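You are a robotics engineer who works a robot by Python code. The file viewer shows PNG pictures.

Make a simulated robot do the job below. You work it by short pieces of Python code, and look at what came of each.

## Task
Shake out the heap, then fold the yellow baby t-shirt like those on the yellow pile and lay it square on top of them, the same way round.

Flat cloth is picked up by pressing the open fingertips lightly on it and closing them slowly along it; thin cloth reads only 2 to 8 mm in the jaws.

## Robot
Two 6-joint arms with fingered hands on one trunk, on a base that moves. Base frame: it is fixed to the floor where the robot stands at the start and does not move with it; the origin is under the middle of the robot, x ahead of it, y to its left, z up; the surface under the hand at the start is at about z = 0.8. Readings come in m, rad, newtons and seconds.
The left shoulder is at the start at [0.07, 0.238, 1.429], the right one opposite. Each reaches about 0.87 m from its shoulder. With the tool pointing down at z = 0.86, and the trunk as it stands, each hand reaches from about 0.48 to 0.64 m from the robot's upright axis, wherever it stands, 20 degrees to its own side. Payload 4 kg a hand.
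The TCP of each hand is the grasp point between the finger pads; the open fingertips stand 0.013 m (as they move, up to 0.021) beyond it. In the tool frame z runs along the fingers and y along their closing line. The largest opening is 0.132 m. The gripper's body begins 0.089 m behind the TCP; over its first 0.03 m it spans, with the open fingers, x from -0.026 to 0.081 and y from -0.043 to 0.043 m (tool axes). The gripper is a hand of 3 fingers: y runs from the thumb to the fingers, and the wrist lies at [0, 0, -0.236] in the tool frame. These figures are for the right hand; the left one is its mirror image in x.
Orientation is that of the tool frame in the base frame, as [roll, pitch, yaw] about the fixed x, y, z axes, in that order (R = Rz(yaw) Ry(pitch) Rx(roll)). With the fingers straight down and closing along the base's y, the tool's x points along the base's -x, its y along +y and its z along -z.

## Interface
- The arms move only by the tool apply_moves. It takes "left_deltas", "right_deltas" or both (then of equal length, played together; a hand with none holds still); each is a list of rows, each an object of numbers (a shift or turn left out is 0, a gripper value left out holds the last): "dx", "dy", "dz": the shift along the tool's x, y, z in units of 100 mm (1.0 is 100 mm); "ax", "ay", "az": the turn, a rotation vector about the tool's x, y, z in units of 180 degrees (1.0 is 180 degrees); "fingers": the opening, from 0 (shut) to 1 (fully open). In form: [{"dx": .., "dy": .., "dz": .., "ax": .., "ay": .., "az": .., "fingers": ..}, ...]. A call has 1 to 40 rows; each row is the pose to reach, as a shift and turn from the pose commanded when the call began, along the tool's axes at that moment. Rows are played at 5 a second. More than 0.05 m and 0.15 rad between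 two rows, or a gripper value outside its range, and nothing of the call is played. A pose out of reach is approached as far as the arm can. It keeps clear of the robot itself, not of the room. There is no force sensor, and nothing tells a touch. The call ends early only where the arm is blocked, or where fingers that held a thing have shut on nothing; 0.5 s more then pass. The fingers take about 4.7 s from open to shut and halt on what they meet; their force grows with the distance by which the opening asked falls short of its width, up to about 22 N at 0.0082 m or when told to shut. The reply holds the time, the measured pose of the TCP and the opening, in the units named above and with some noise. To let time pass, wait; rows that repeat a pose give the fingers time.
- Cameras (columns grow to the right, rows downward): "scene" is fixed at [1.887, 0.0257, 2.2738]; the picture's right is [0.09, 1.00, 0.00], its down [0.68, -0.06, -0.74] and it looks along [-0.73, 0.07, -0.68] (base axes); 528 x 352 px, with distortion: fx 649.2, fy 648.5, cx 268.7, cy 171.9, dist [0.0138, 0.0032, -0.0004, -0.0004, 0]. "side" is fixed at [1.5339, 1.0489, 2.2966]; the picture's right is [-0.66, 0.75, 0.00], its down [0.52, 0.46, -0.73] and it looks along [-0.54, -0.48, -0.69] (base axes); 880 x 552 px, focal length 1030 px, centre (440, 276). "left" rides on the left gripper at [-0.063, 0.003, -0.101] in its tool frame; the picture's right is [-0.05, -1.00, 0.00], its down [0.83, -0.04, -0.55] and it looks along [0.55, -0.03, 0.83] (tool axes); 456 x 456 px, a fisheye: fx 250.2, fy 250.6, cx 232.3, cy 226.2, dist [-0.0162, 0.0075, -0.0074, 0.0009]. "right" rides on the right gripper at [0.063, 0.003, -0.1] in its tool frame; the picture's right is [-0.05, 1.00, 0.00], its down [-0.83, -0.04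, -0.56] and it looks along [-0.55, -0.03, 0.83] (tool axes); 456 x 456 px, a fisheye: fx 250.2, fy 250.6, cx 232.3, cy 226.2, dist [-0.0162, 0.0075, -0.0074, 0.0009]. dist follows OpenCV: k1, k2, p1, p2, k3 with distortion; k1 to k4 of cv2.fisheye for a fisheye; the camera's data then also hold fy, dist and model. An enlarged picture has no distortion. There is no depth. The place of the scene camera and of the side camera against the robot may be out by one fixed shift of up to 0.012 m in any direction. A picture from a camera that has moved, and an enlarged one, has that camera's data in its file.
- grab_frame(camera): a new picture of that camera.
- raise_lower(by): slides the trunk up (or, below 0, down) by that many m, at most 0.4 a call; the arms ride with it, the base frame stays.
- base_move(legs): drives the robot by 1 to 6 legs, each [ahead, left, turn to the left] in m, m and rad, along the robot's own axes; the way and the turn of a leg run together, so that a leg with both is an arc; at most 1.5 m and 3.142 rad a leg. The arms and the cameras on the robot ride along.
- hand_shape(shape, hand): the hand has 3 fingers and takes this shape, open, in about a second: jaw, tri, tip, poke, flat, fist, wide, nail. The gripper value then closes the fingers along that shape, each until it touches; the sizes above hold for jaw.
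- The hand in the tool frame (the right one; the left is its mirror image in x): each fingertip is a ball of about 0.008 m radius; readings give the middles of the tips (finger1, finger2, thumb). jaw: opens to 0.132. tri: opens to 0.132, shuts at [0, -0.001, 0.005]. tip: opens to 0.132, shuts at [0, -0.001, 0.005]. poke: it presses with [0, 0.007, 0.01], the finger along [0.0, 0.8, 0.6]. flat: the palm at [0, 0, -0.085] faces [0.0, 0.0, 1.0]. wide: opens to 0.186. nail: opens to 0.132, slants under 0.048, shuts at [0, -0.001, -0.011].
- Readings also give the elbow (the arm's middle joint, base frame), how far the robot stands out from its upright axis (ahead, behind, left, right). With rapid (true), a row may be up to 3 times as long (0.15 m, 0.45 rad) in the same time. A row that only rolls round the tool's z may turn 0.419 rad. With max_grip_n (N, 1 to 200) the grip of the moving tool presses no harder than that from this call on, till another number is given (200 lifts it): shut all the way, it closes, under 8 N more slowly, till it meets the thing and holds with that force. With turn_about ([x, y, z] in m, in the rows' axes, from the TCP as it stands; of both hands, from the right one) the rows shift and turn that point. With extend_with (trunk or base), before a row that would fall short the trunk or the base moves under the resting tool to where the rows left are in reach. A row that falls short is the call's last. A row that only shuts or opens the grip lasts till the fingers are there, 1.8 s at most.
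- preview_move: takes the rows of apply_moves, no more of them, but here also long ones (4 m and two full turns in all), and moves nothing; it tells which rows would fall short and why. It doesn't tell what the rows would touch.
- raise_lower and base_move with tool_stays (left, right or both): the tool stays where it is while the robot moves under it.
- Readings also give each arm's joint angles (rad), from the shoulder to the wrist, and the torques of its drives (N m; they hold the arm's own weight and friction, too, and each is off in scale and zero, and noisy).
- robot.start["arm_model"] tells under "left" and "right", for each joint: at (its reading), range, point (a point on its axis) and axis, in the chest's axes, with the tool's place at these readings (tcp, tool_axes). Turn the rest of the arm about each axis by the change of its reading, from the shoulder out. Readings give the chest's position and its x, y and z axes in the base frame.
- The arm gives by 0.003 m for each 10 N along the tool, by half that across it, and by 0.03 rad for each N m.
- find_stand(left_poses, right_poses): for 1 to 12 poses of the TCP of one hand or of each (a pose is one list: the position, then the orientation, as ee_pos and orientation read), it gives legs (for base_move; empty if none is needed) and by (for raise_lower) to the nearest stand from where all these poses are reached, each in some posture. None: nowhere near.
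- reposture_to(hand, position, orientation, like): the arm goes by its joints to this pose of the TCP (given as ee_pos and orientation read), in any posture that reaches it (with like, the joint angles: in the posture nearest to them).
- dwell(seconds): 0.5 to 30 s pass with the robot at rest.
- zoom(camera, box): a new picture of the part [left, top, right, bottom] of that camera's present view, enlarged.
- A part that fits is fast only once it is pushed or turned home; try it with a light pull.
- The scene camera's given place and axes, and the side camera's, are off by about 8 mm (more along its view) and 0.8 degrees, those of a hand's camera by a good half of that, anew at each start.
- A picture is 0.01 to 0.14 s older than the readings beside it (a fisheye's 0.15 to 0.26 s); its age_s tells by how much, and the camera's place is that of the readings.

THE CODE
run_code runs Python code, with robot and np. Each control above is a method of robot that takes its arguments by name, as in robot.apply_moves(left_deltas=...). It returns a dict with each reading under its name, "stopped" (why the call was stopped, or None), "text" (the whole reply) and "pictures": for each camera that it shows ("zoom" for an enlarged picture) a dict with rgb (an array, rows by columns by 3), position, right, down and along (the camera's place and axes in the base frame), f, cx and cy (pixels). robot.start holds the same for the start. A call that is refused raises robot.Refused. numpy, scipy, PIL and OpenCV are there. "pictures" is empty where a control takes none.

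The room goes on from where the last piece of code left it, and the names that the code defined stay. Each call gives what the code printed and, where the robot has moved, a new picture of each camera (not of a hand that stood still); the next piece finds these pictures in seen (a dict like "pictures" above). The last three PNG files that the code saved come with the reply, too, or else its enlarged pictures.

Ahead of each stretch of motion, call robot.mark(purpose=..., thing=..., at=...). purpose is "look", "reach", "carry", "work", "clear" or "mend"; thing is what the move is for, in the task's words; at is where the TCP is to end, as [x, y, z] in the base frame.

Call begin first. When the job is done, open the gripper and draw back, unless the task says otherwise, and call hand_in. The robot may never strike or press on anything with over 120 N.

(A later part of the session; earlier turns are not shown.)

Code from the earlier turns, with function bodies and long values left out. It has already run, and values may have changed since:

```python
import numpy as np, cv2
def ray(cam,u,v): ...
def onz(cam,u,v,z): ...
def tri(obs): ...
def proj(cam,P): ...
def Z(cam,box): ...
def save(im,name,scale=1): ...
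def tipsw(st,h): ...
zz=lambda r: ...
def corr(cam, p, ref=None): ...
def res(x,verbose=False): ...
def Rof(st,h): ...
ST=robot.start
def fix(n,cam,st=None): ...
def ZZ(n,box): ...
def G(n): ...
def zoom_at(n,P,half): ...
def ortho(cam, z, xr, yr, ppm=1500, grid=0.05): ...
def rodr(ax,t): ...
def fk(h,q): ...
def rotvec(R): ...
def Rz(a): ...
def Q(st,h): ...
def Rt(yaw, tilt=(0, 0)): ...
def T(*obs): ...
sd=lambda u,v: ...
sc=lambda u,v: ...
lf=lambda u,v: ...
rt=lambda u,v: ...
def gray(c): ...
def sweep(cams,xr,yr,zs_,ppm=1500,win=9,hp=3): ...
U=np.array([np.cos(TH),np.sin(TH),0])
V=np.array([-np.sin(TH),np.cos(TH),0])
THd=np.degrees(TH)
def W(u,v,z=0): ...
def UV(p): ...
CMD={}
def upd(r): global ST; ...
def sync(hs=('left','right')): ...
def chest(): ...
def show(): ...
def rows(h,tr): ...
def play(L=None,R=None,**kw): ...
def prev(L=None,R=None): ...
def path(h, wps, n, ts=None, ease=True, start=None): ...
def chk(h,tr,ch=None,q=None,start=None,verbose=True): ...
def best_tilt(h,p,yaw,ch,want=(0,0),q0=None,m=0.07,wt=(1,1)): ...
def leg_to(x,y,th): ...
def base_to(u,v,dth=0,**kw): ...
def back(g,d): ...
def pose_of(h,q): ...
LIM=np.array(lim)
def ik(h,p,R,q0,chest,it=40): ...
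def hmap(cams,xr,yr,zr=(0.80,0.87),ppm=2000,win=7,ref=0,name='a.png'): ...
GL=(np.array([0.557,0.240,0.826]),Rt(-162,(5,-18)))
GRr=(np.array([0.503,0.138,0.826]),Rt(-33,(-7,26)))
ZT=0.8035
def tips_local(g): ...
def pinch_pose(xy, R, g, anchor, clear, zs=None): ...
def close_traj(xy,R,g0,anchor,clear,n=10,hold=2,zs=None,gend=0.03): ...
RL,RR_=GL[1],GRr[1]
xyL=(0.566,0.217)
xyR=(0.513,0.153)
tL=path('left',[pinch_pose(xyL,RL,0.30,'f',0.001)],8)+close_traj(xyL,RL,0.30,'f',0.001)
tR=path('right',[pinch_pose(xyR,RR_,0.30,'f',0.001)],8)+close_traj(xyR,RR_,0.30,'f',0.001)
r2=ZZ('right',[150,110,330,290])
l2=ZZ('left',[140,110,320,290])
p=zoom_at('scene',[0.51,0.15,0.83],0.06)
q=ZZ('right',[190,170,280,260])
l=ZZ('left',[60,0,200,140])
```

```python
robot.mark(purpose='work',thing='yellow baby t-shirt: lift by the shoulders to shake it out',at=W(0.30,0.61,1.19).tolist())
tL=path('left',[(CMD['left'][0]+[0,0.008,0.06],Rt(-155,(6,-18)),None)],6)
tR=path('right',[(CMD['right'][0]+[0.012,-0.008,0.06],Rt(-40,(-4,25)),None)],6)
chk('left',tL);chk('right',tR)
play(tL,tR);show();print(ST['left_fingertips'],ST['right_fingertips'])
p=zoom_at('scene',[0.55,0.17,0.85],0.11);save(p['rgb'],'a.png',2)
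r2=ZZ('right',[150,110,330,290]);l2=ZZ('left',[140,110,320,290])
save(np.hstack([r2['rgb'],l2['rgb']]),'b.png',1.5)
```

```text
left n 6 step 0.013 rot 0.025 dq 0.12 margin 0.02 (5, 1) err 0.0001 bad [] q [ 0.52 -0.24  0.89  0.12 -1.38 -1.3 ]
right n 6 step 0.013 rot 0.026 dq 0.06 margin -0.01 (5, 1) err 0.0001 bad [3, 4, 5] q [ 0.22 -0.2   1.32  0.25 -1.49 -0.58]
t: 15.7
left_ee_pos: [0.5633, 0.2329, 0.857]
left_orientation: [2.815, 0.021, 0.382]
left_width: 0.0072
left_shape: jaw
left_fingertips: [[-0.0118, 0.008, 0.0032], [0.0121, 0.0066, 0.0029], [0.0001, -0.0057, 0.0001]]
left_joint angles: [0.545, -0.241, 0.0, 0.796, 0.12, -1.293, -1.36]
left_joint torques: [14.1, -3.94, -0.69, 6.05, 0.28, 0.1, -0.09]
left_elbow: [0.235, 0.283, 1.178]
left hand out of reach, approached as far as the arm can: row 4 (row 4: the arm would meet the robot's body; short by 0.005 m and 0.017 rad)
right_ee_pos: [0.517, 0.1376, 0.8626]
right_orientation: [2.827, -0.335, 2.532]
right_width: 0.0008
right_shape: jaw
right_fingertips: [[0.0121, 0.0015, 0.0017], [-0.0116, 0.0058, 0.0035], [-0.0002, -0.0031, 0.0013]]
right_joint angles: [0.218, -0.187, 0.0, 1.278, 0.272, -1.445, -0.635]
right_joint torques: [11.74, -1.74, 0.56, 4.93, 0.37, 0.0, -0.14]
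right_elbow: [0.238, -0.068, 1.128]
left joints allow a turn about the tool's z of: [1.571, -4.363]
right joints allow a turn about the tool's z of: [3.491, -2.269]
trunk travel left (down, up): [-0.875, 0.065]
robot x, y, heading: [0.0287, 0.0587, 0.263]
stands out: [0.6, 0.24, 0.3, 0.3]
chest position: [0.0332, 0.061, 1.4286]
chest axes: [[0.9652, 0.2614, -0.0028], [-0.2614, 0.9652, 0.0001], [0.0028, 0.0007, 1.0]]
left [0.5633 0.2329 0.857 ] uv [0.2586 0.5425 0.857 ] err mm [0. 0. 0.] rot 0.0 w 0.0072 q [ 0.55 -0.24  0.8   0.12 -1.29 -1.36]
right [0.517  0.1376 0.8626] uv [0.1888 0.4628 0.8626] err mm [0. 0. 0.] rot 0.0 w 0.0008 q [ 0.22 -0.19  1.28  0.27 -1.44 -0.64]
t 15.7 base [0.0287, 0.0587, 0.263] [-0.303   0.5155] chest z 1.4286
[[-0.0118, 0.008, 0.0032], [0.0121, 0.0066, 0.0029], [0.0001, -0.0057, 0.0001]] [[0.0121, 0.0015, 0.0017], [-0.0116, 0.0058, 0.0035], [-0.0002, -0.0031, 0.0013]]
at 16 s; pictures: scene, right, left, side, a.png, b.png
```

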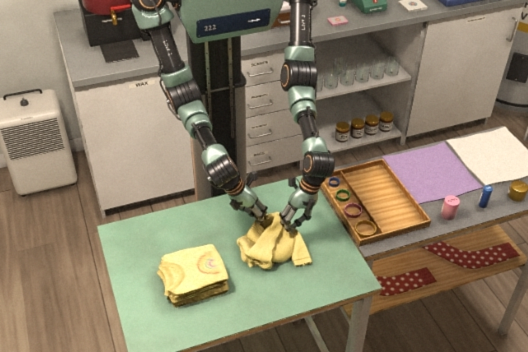

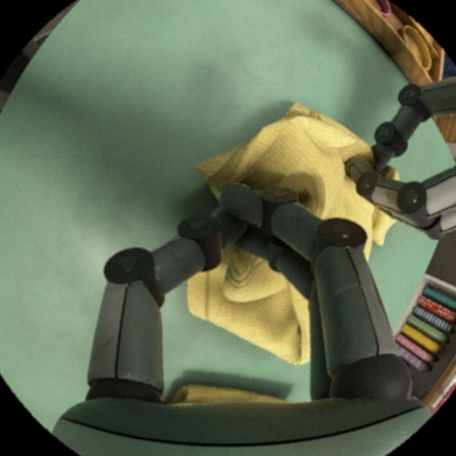

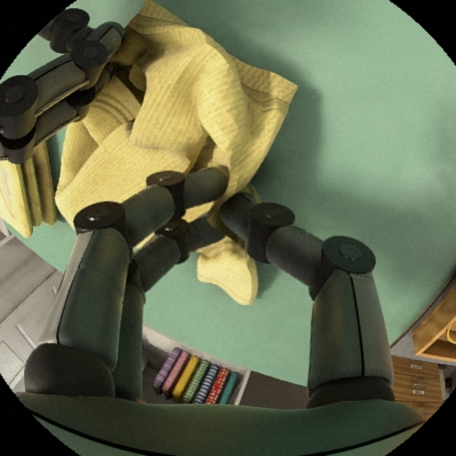

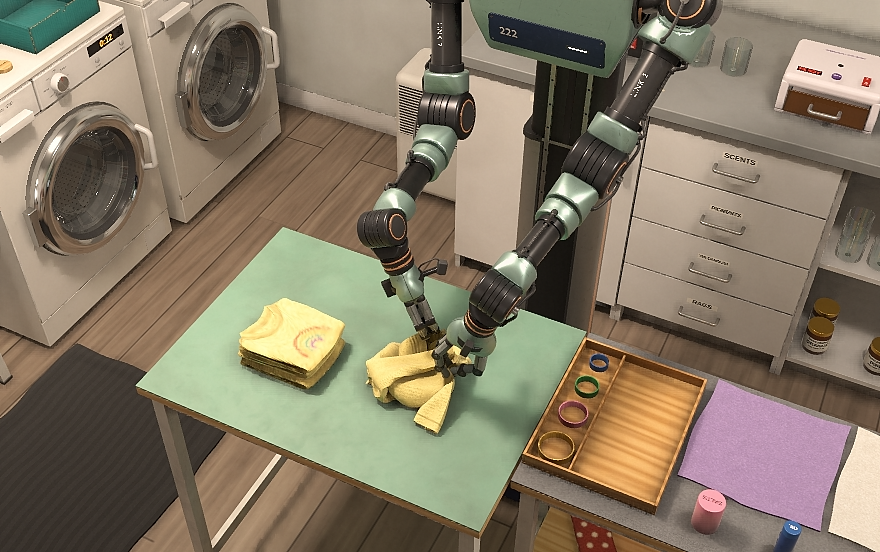

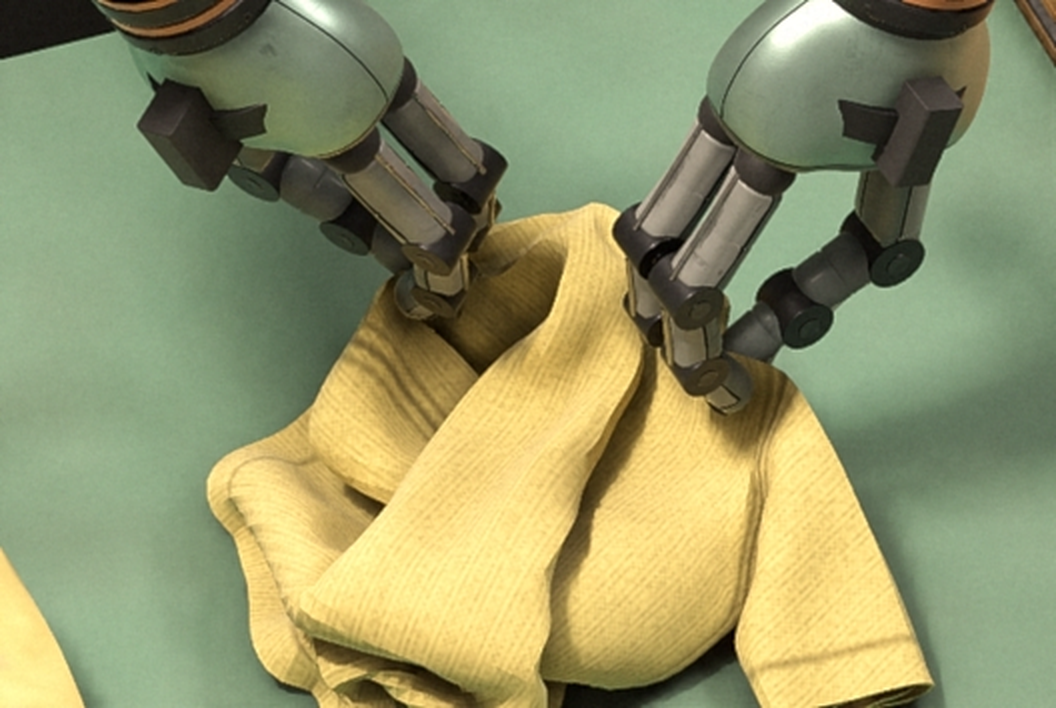

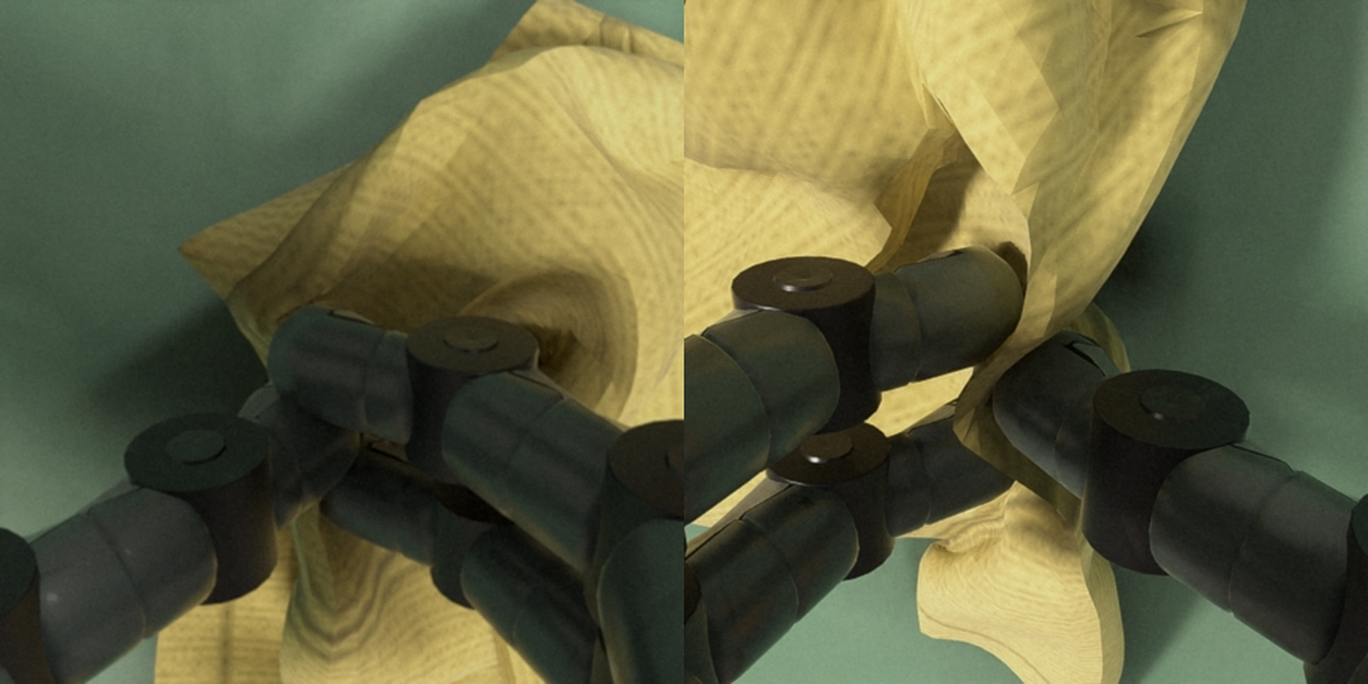

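```python
LIM[:,1]=[-0.18,-0.18,-0.18,-0.175,-0.18,-0.225,-0.275,-0.32,-0.37]
def RT(yaw,tu=0,tv=0): return Rt(THd+yaw,tuple((tu*U+tv*V)[:2]))
def ok(L=None,R=None):
    tr={h:t for h,t in(('left',L),('right',R)) if t is not None};good=True
    for h,t in tr.items(): chk(h,t)
    txt=robot.preview_move(**{h+'_deltas':rows(h,t[:40]) for h,t in tr.items()})['text']
    if 'every row is in reach' not in txt: print(txt);return False
    return True
def go(L=None,R=None,**kw):
    if ok(L,R): 
        r=play(L,R,**kw);show();return r
    print('NOT PLAYED');return False
vc=0.515
tL=path('left',[(W(0.27,vc+0.055,0.97),RT(-140,8,-22),None),(W(0.30,vc+0.08,1.19),RT(-100,28,-16),None)],20,ts=[0.4,1])
tR=path('right',[(W(0.235,vc-0.07,0.97),RT(-68,6,24),None),(W(0.30,vc-0.08,1.19),RT(-85,28,16),None)],20,ts=[0.4,1])
ok(tL,tR)
```

```text
left n 20 step 0.022 rot 0.088 dq 0.09 margin -0.12 (19, 1) err 0.0001 bad [2, 3, 4, 5, 6, 7, 8, 9, 10, 11, 12, 13, 14, 15, 16, 17, 18, 19] q [ 0.53 -0.36  1.84 -0.09 -1.87 -0.12]
right n 20 step 0.023 rot 0.048 dq 0.06 margin -0.13 (19, 1) err 0.0002 bad [0, 1, 2, 3, 4, 5, 6, 7, 8, 9, 10, 11, 12, 13, 14, 15, 16, 17, 18, 19] q [ 0.54 -0.37  1.83 -0.1  -1.87 -0.04]
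left hand would fall short: row 1, 2, 3, 4, 5, 6, 7, 8, 9, 10, 11, 12, 13, 14, 15, 16, 17, 18, 19, 20 (row 1: the arm would meet the robot's body; short by 0.007 m and 0.035 rad; no clear posture reaches the last pose from here; it does with the base -0.1 m ahead and 0.0 to the left; it does with the tool turned by [-0.227, -0.035, -0.122] rad about the base axes; with extend_with the robot looks for a place from which the rows are in reach)
right hand would fall short: row 5, 6, 7, 8, 9, 10, 11, 12, 13, 14, 15, 16, 17, 18, 19, 20 (row 5: the arm would meet the robot's body; short by 0.006 m and 0.017 rad; no clear posture reaches the last pose from here; it does with the base 0.0 m ahead and 0.1 to the left; it does with the tool turned by [0.087, 0.209, 0.122] rad about the base axes; with extend_with the robot looks for a place from which the rows are in reach)
left fingertips at the last pose, as now bent (base frame): [[0.598, 0.284, 1.196], [0.596, 0.307, 1.191], [0.584, 0.294, 1.189]]
right fingertips at the last pose, as now bent (base frame): [[0.628, 0.153, 1.191], [0.642, 0.133, 1.187], [0.629, 0.14, 1.188]]
at 16 s; pictures: scene, side
```

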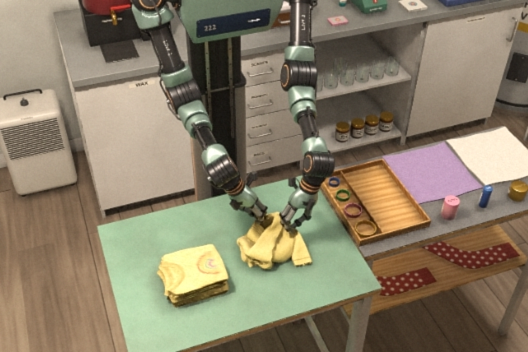

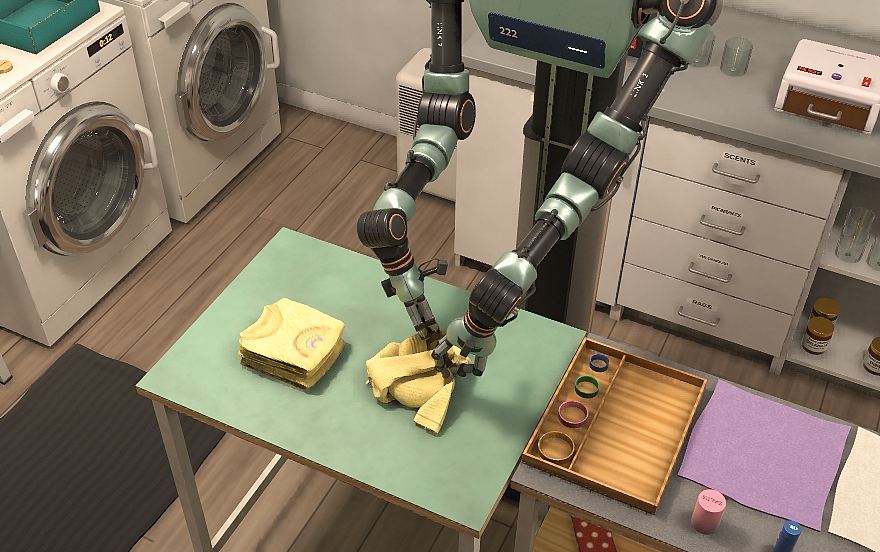

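```python
def auto(h,p,yaw,want=(0,0),m=0.06,ch=None,q0=None,wt=(1,1),verbose=True):
    w=(want[0]*U+want[1]*V)[:2]
    if q0 is None:
        q0=np.array([0.4,0,1.2,0,-1.6,0.]);q0[5]=np.radians(yaw+90)*(1 if h=='left' else -1)
    t,q,e,mar=best_tilt(h,p,THd+yaw,ch or chest(),tuple(w),q0,m,wt)
    if verbose: print(h,np.round(UV(p),3),'yaw',yaw,'tilt uv',np.round([t@U[:2],t@V[:2]]),q,e,mar)
    return Rt(THd+yaw,tuple(t))
wl=[(W(0.275,vc+0.05,0.93),-150,(2,-20)),(W(0.30,vc+0.07,1.05),-125,(5,-20)),(W(0.325,vc+0.08,1.19),-105,(15,-18))]
wr=[(W(0.23,vc-0.07,0.93),-60,(0,24)),(W(0.29,vc-0.075,1.05),-72,(5,20)),(W(0.325,vc-0.08,1.19),-82,(15,18))]
tL=path('left',[(p,auto('left',p,y,w),None) for p,y,w in wl],20,ts=[0.27,0.62,1])
tR=path('right',[(p,auto('right',p,y,w),None) for p,y,w in wr],20,ts=[0.27,0.62,1])
ok(tL,tR)
```

```text
left [0.275 0.565 0.93 ] yaw -150 tilt uv [ -0. -23.] [ 0.56 -0.19  0.99  0.23 -1.53 -0.95] 0.0 0.06
left [0.3   0.585 1.05 ] yaw -125 tilt uv [  5. -20.] [ 0.61 -0.2   1.3   0.18 -1.8  -0.45] 0.0001 0.07
left [0.325 0.595 1.19 ] yaw -105 tilt uv [ 18. -19.] [ 0.72 -0.23  1.57  0.13 -1.95 -0.07] 0.0 0.06
right [0.23  0.445 0.93 ] yaw -60 tilt uv [-2. 26.] [ 0.41 -0.14  1.21  0.34 -1.65 -0.45] 0.0 0.06
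right [0.29 0.44 1.05] yaw -72 tilt uv [ 5. 21.] [ 0.59 -0.19  1.34  0.2  -1.82 -0.16] 0.0001 0.06
right [0.325 0.435 1.19 ] yaw -82 tilt uv [18. 19.] [ 0.73 -0.23  1.55  0.13 -1.95  0.05] 0.0 0.06
left n 20 step 0.024 rot 0.084 dq 0.09 margin 0.01 (0, 1) err 0.0001 bad [] q [ 0.73 -0.22  1.56  0.13 -1.95 -0.06]
right n 20 step 0.026 rot 0.044 dq 0.05 margin -0.01 (0, 1) err 0.0002 bad [0] q [ 0.73 -0.24  1.56  0.12 -1.95  0.05]
at 16 s; pictures: scene, side
```

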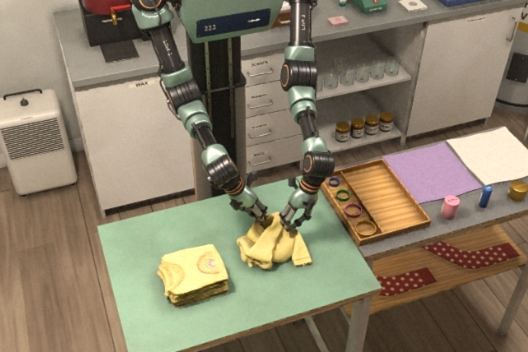

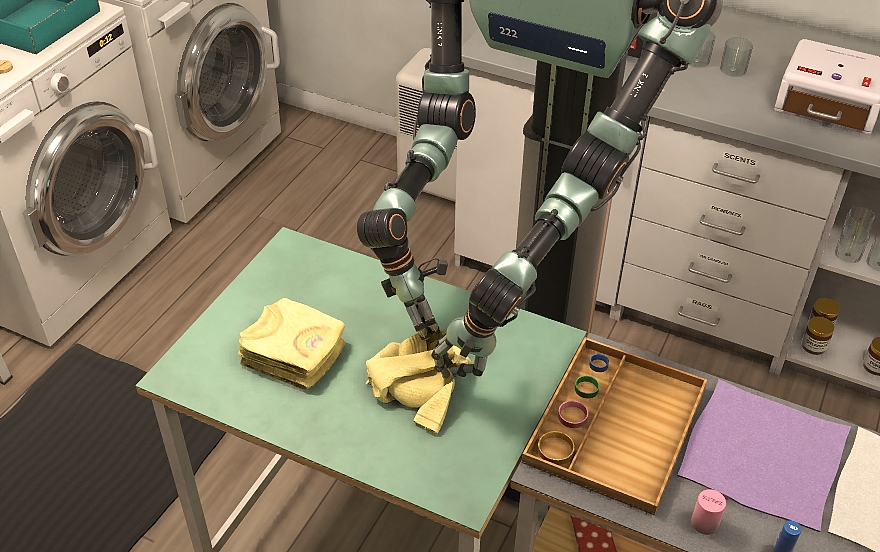

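```python
play(tL,tR);show()
p=zoom_at('scene',W(0.32,0.515,1.02),0.22);save(p['rgb'],'a.png',2)
q=zoom_at('side',W(0.32,0.515,1.02),0.22);save(q['rgb'],'b.png',1.3)
```

```text
left [0.6122 0.3017 1.1914] uv [0.324  0.5959 1.1914] err mm [-1.3  0.6  1.4] rot 0.2 w 0.0072 q [ 0.72 -0.24  1.59  0.12 -1.97 -0.06]
right [0.6553 0.1479 1.1898] uv [0.3249 0.4362 1.1898] err mm [-0.4  1.2 -0.2] rot 0.4 w 0.0 q [ 0.73 -0.24  1.58  0.11 -1.96  0.04]
t 21.0 base [0.0288, 0.0587, 0.263] [-0.3029  0.5155] chest z 1.4286
at 22 s; pictures: scene, right, left, side, a.png, b.png
```

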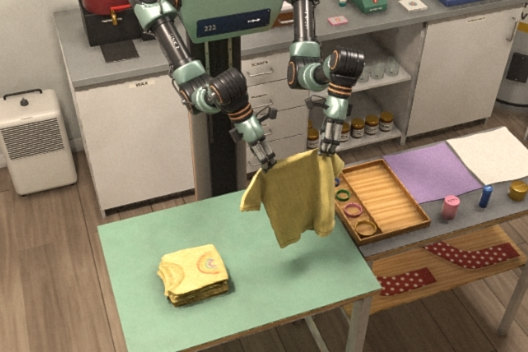

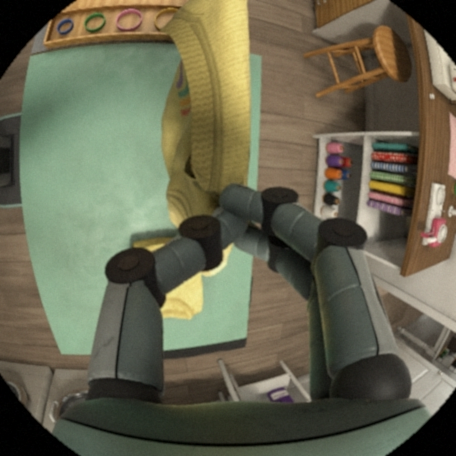

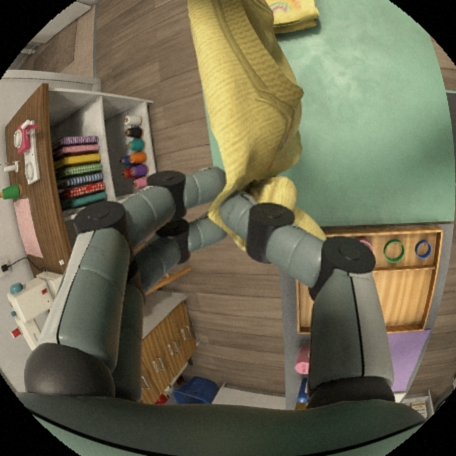

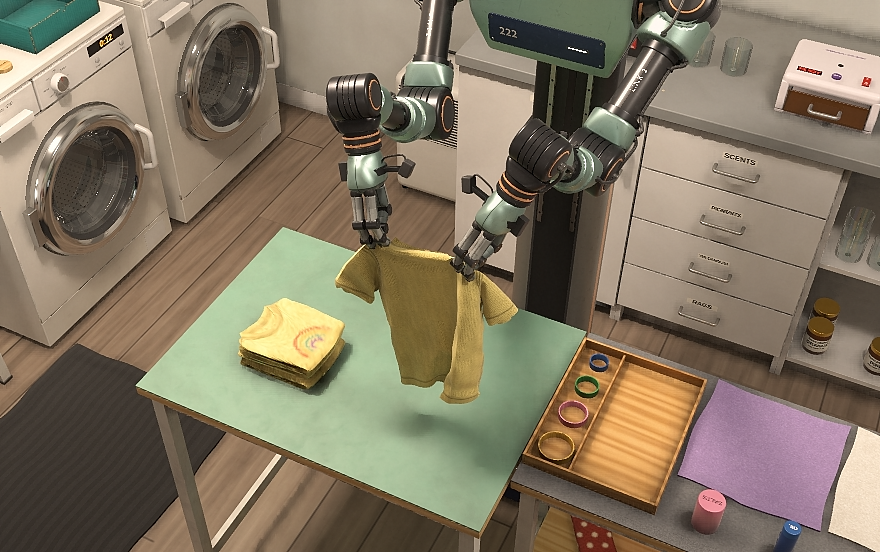

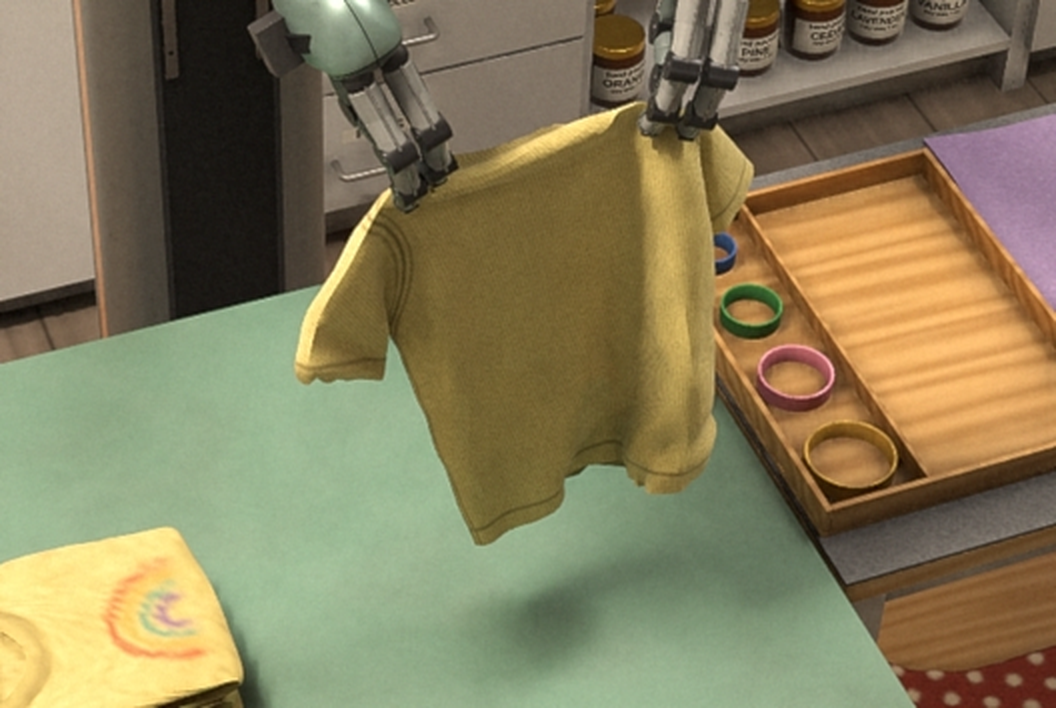

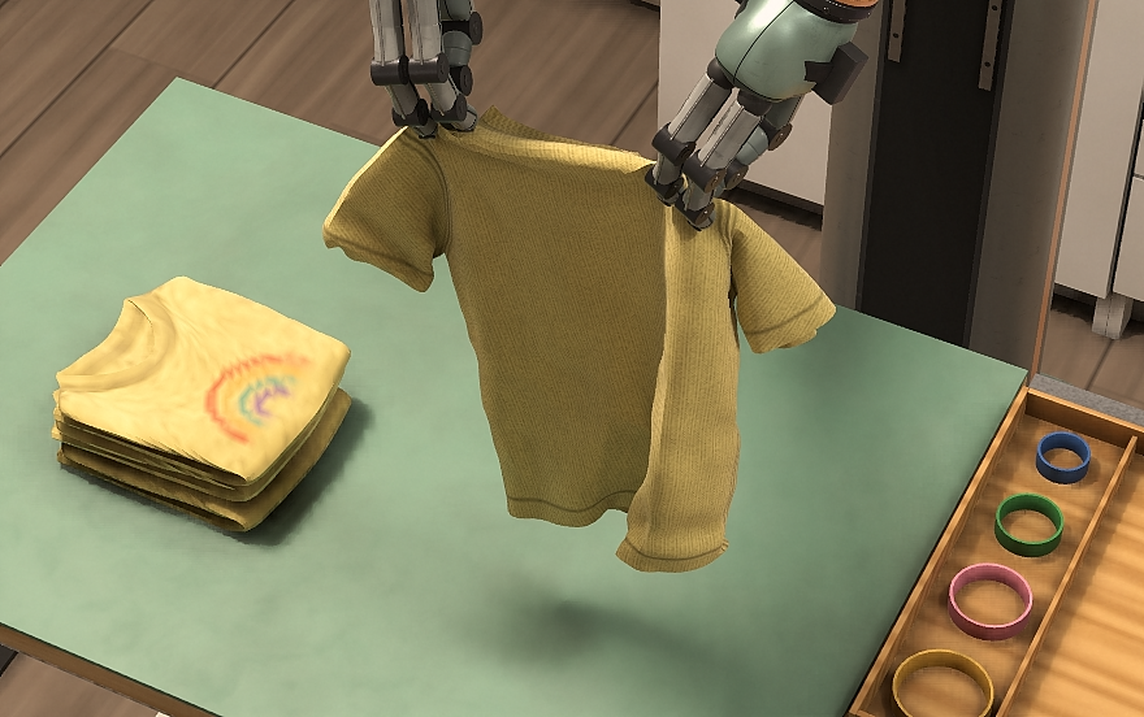

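```python
print(ST['left_fingertips'],ST['right_fingertips'])
sd=lambda u,v:(q,u/1.3,v/1.3); sc=lambda u,v:(p,u/2,v/2)
for n,a_,b_ in[('hem R',(510,517),(478,545)),('cuff R top',(325,240),(297,372)),('cuff R low',(428,291),(383,378)),('armpit R',(446,255),(390,340)),('cuff L top',(835,310),(753,175))]:
    P,e=T(sd(*a_),sc(*b_));print(n,UV(P),e)
g1=zoom_at('side',W(0.32,0.515,1.18),0.08);g2=zoom_at('scene',W(0.32,0.515,1.18),0.08)
save(np.vstack([g1['rgb'],cv2.resize(g2['rgb'],(880,590),interpolation=cv2.INTER_CUBIC)]),'a.png')
r2=ZZ('right',[110,0,350,290]);l2=ZZ('left',[140,0,360,290])
save(np.hstack([r2['rgb'],l2['rgb']]),'b.png',1.6)
```

```text
[[-0.0122, 0.0079, 0.0042], [0.0121, 0.0066, 0.0029], [0.0001, -0.0057, 0.0001]] [[0.0121, 0.0015, 0.0017], [-0.0116, 0.0058, 0.0035], [0.0008, -0.0017, 0.0013]]
hem R [0.3377 0.4786 0.8729] [0.8 0.8]
cuff R top [0.3412 0.3578 1.0745] [1.9 1.9]
cuff R low [0.3235 0.4172 1.0366] [1.3 1.3]
armpit R [0.3134 0.4247 1.0596] [3.2 3.2]
cuff L top [0.2933 0.6729 1.1036] [4.2 4.2]
at 22 s; pictures: a.png, b.png
```

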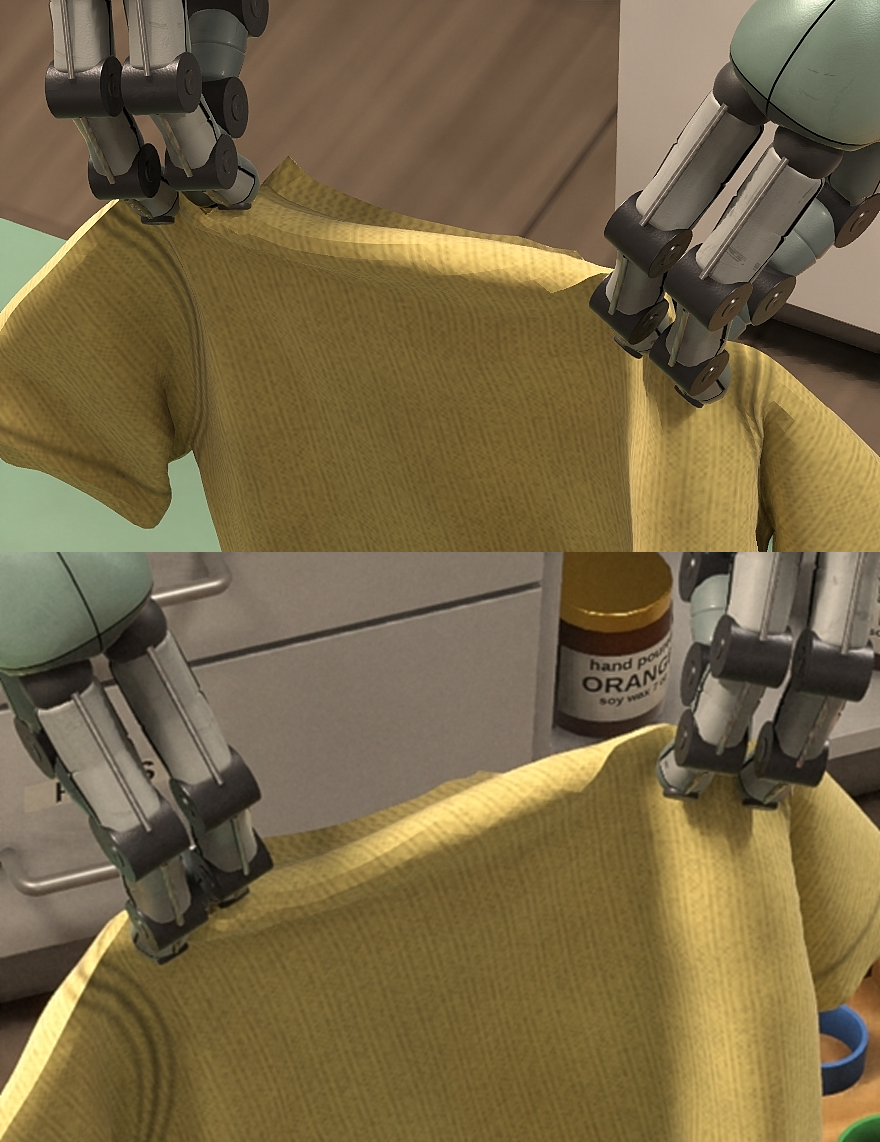

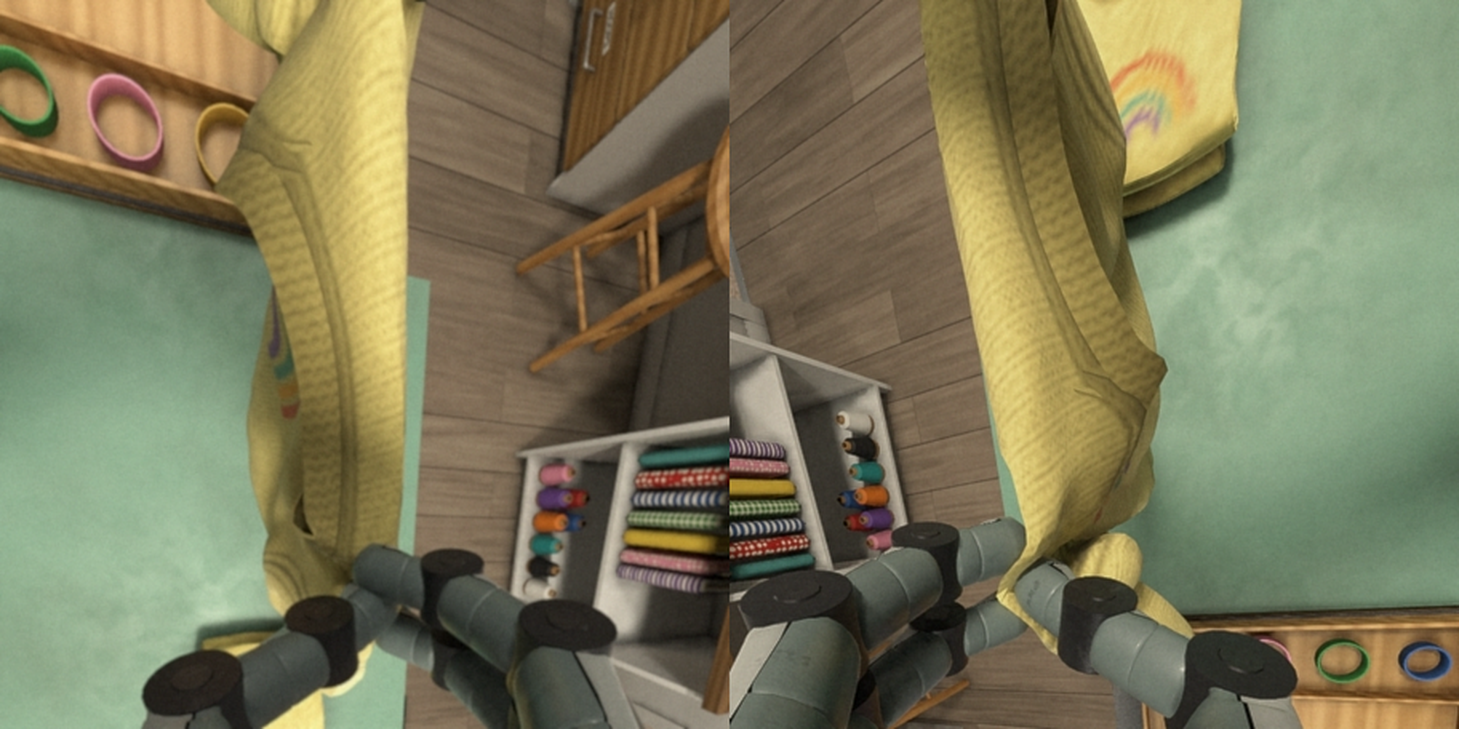

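```python
robot.mark(purpose='work',thing='yellow baby t-shirt: shake it out',at=W(0.345,0.593,1.185).tolist())
hs=0.078
def pair(u,z,tu,tv,hs=hs,yl=-100,yr=-84): return (W(u,vc+hs,z),RT(yl,tu,-tv),None),(W(u,vc-hs,z),RT(yr,tu,tv),None)
up=pair(0.385,1.225,22,17);dn=pair(0.325,1.16,16,20);mid=pair(0.35,1.185,17,18)
seq=[up,dn,up,dn,up,dn,mid,mid]
tL=[s[0] for s in seq];tR=[s[1] for s in seq]
if ok(tL,tR):
    play(tL,tR,rapid=True);show()
p=zoom_at('scene',W(0.35,0.515,1.02),0.22);save(p['rgb'],'a.png',2)
q=zoom_at('side',W(0.35,0.515,1.02),0.22);save(q['rgb'],'b.png',1.3)
```

```text
left n 8 step 0.088 rot 0.116 dq 0.25 margin 0.07 (3, 1) err 0.0002 bad [] q [ 0.79 -0.22  1.42  0.12 -1.89  0.02]
right n 8 step 0.088 rot 0.116 dq 0.25 margin 0.06 (3, 1) err 0.0002 bad [] q [ 0.8  -0.23  1.41  0.11 -1.88  0.08]
left [0.6385 0.3062 1.1854] uv [0.3505 0.5933 1.1854] err mm [0.4 0.5 0.4] rot 0.6 w 0.0072 q [ 0.79 -0.22  1.44  0.12 -1.9   0.03]
right [0.6802 0.1558 1.1836] uv [0.351  0.4373 1.1836] err mm [ 0.9  0.5 -1.4] rot 0.4 w 0.0 q [ 0.79 -0.23  1.44  0.11 -1.9   0.08]
t 24.2 base [0.0288, 0.0587, 0.263] [-0.3029  0.5155] chest z 1.4286
at 25 s; pictures: scene, right, left, side, a.png, b.png
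```

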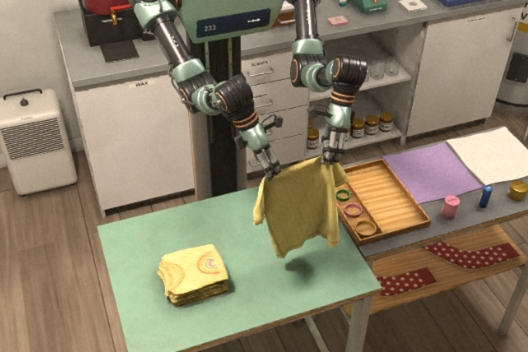

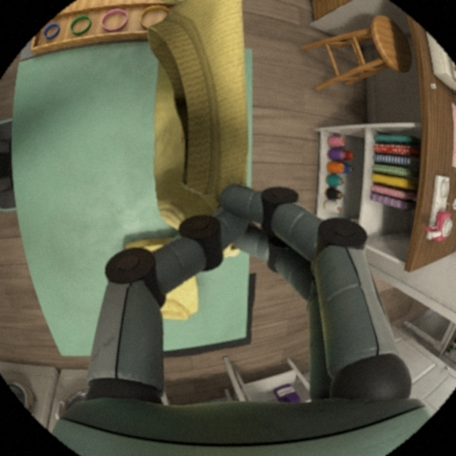

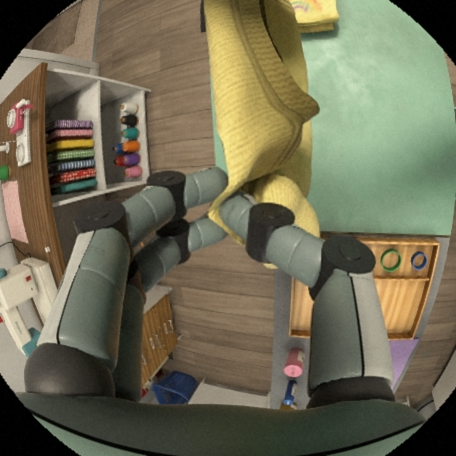

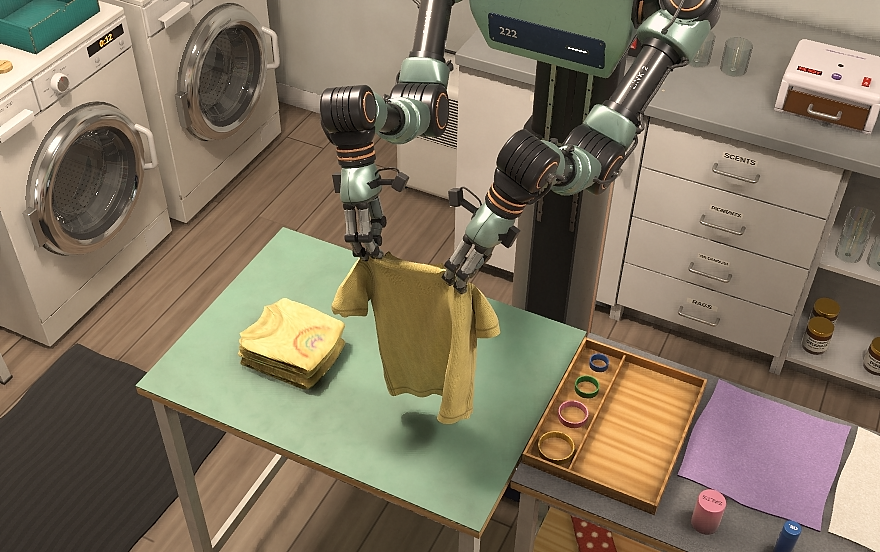

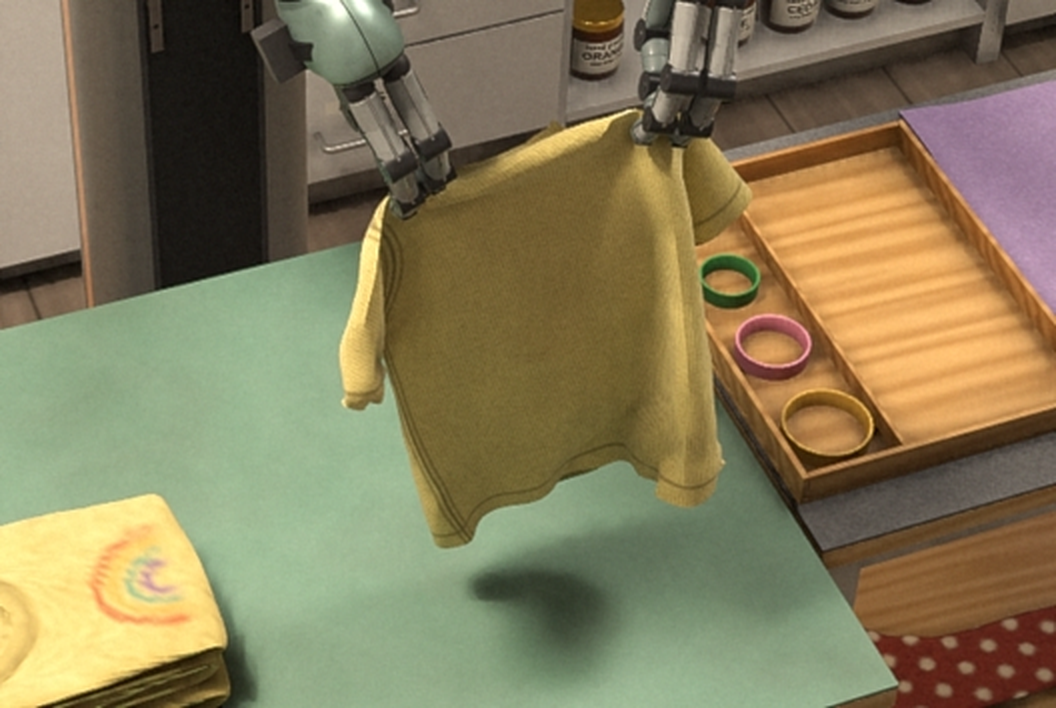

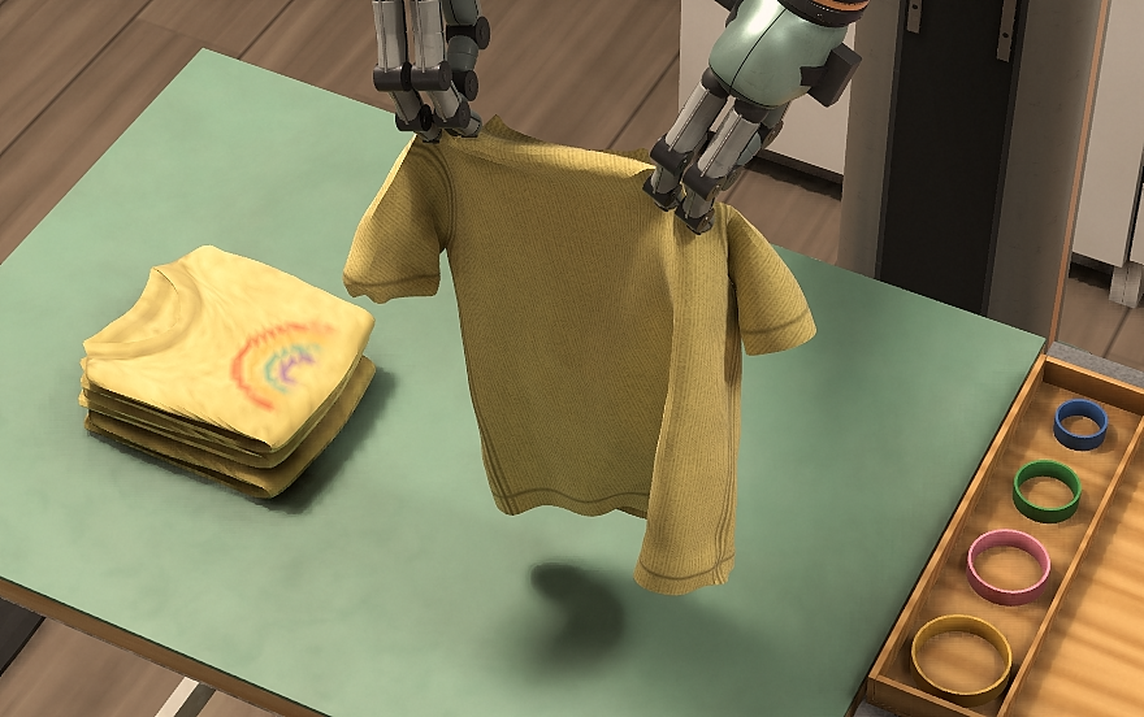

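```python
vc=0.515
lay=[(0.425,1.16,22,14),(0.375,1.105,18,16),(0.21,0.975,15,22),(0.125,0.885,15,25),(0.07,0.84,15,25)]
wl=[];wr=[]
for u,z,tu,tv in lay:
    p=W(u,vc+0.079,z);wl.append((p,auto('left',p,-98,(tu,-tv),m=0.04),None))
    p=W(u,vc-0.079,z);wr.append((p,auto('right',p,-84,(tu,tv),m=0.04),None))
ts=[0.16,0.3,0.62,0.83,1]
tL=path('left',wl,32,ts=ts);tR=path('right',wr,32,ts=ts);ok(tL,tR)
```

```text
left [0.425 0.594 1.16 ] yaw -98 tilt uv [ 22. -14.] [ 0.93 -0.2   1.06  0.06 -1.59  0.02] 0.0 0.15
right [0.425 0.436 1.16 ] yaw -84 tilt uv [22. 14.] [ 0.94 -0.21  1.05  0.06 -1.58  0.05] 0.0 0.15
left [0.375 0.594 1.105] yaw -98 tilt uv [ 18. -16.] [ 0.74 -0.21  1.24  0.08 -1.65  0.  ] 0.0 0.1
right [0.375 0.436 1.105] yaw -84 tilt uv [18. 16.] [ 0.75 -0.21  1.23  0.08 -1.64  0.03] 0.0 0.09
left [0.21  0.594 0.975] yaw -98 tilt uv [ 14. -30.] [ 0.14 -0.14  1.7   0.37 -1.58 -0.08] 0.0001 0.04
right [0.21  0.436 0.975] yaw -84 tilt uv [14. 31.] [ 0.14 -0.14  1.69  0.38 -1.58 -0.05] 0.0001 0.04
left [0.125 0.594 0.885] yaw -98 tilt uv [ 15. -30.] [-0.16 -0.14  1.73  0.4  -1.33 -0.22] 0.0 0.04
right [0.125 0.436 0.885] yaw -84 tilt uv [15. 30.] [-0.15 -0.14  1.72  0.4  -1.34 -0.2 ] 0.0 0.04
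left [0.07  0.594 0.84 ] yaw -98 tilt uv [ 15. -30.] [-0.3  -0.14  1.71  0.42 -1.2  -0.3 ] 0.0 0.04
right [0.07  0.436 0.84 ] yaw -84 tilt uv [14. 30.] [-0.3  -0.14  1.71  0.43 -1.2  -0.28] 0.0 0.04
left n 32 step 0.028 rot 0.031 dq 0.08 margin 0.01 (15, 1) err 0.0002 bad [] q [-0.3  -0.14  1.71  0.43 -1.2  -0.31]
right n 32 step 0.028 rot 0.033 dq 0.09 margin 0.00 (15, 1) err 0.0002 bad [] q [-0.29 -0.13  1.7   0.44 -1.21 -0.28]
left hand would fall short: row 16, 17, 18, 19, 20, 21, 22, 23, 24, 25, 26, 27, 28, 29, 30, 31, 32 (row 16: the arm would meet the robot's body; short by 0.012 m and 0.017 rad; another posture of the arm reaches the last pose; with extend_with the robot looks for a place from which the rows are in reach)
left fingertips at the last pose, as now bent (base frame): [[0.375, 0.222, 0.848], [0.373, 0.243, 0.837], [0.362, 0.231, 0.841]]
right fingertips at the last pose, as now bent (base frame): [[0.406, 0.091, 0.844], [0.42, 0.074, 0.832], [0.408, 0.08, 0.838]]
at 27 s; pictures: scene, side
```

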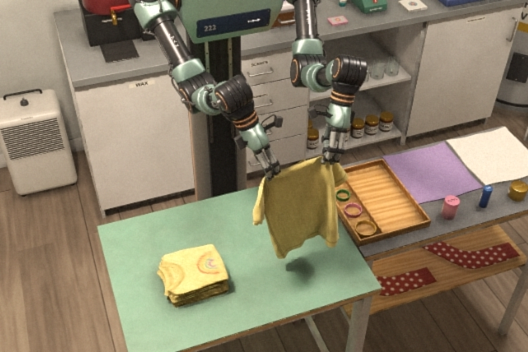

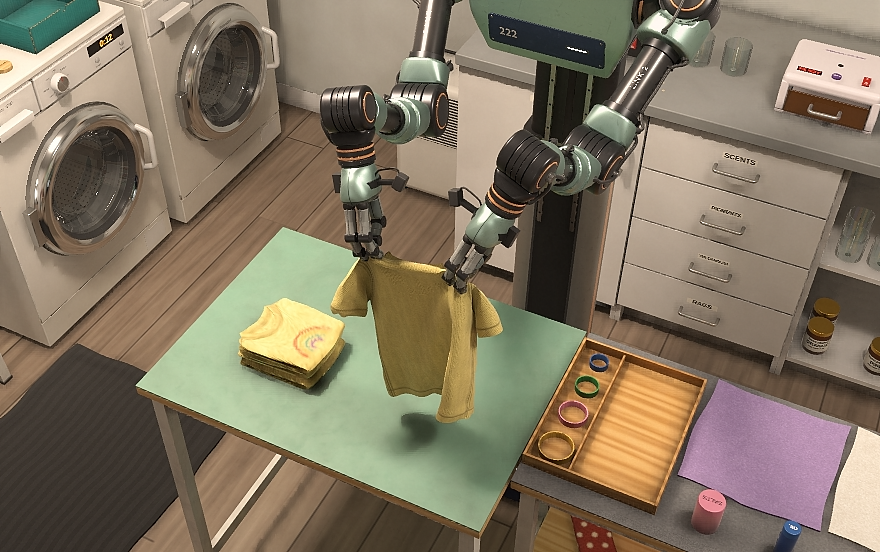

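```python
lay=[(0.425,1.16,22,14),(0.375,1.105,16,18),(0.29,1.04,12,26),(0.21,0.975,12,30),(0.125,0.885,15,32),(0.07,0.84,18,32)]
wl=[];wr=[]
for u,z,tu,tv in lay:
    p=W(u,vc+0.079,z);wl.append((p,auto('left',p,-98,(tu,-tv),m=0.07),None))
    p=W(u,vc-0.079,z);wr.append((p,auto('right',p,-84,(tu,tv),m=0.07),None))
ts=[0.16,0.3,0.46,0.62,0.83,1]
tL=path('left',wl,32,ts=ts);tR=path('right',wr,32,ts=ts)
robot.mark(purpose='carry',thing='yellow baby t-shirt: lay it out flat, face down',at=wl[-1][0].tolist())
go(tL,tR)
def look(c=(0.23,0.52),half=0.2,z=0.81):
    global p_,q_
    p_=zoom_at('scene',W(*c,z),half);save(p_['rgb'],'a.png',2)
    q_=zoom_at('side',W(*c,z),half);save(q_['rgb'],'b.png',1.3)
look()
```

```text
left [0.425 0.594 1.16 ] yaw -98 tilt uv [ 22. -14.] [ 0.93 -0.2   1.06  0.06 -1.59  0.02] 0.0 0.15
right [0.425 0.436 1.16 ] yaw -84 tilt uv [22. 14.] [ 0.94 -0.21  1.05  0.06 -1.58  0.05] 0.0 0.15
left [0.375 0.594 1.105] yaw -98 tilt uv [ 16. -18.] [ 0.77 -0.18  1.2   0.15 -1.66  0.01] 0.0 0.13
right [0.375 0.436 1.105] yaw -84 tilt uv [16. 18.] [ 0.77 -0.19  1.19  0.14 -1.66  0.04] 0.0 0.12
left [0.29  0.594 1.04 ] yaw -98 tilt uv [ 12. -26.] [ 0.46 -0.14  1.48  0.32 -1.7  -0.  ] 0.0001 0.07
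right [0.29  0.436 1.04 ] yaw -84 tilt uv [12. 27.] [ 0.47 -0.14  1.47  0.32 -1.7   0.03] 0.0001 0.07
left [0.21  0.594 0.975] yaw -98 tilt uv [ 12. -31.] [ 0.16 -0.11  1.67  0.44 -1.6  -0.06] 0.0001 0.07
right [0.21  0.436 0.975] yaw -84 tilt uv [12. 32.] [ 0.17 -0.11  1.65  0.46 -1.6  -0.04] 0.0 0.07
left [0.125 0.594 0.885] yaw -98 tilt uv [ 15. -32.] [-0.16 -0.11  1.71  0.47 -1.32 -0.23] 0.0 0.07
right [0.125 0.436 0.885] yaw -84 tilt uv [15. 32.] [-0.15 -0.11  1.71  0.48 -1.33 -0.2 ] 0.0 0.07
left [0.07  0.594 0.84 ] yaw -98 tilt uv [ 18. -33.] [-0.32 -0.11  1.7   0.52 -1.13 -0.35] 0.0 0.07
right [0.07  0.436 0.84 ] yaw -84 tilt uv [18. 32.] [-0.32 -0.11  1.7   0.53 -1.13 -0.33] 0.0 0.07
left n 32 step 0.027 rot 0.040 dq 0.08 margin 0.05 (16, 1) err 0.0002 bad [] q [-0.33 -0.1   1.7   0.54 -1.12 -0.36]
right n 32 step 0.027 rot 0.043 dq 0.09 margin 0.05 (16, 1) err 0.0002 bad [] q [-0.33 -0.11  1.7   0.52 -1.12 -0.33]
left [0.3666 0.232  0.8421] uv [0.0687 0.5935 0.8421] err mm [-1.2 -0.8  2.1] rot 0.5 w 0.0072 q [-0.33 -0.11  1.72  0.52 -1.14 -0.35]
right [0.4094 0.0801 0.8388] uv [0.0699 0.4357 0.8388] err mm [-0.1 -0.3 -1.2] rot 0.4 w 0.0 q [-0.32 -0.11  1.7   0.52 -1.13 -0.32]
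t 33.5 base [0.0288, 0.0587, 0.263] [-0.3029  0.5155] chest z 1.4286
at 34 s; pictures: scene, right, left, side, a.png, b.png
```

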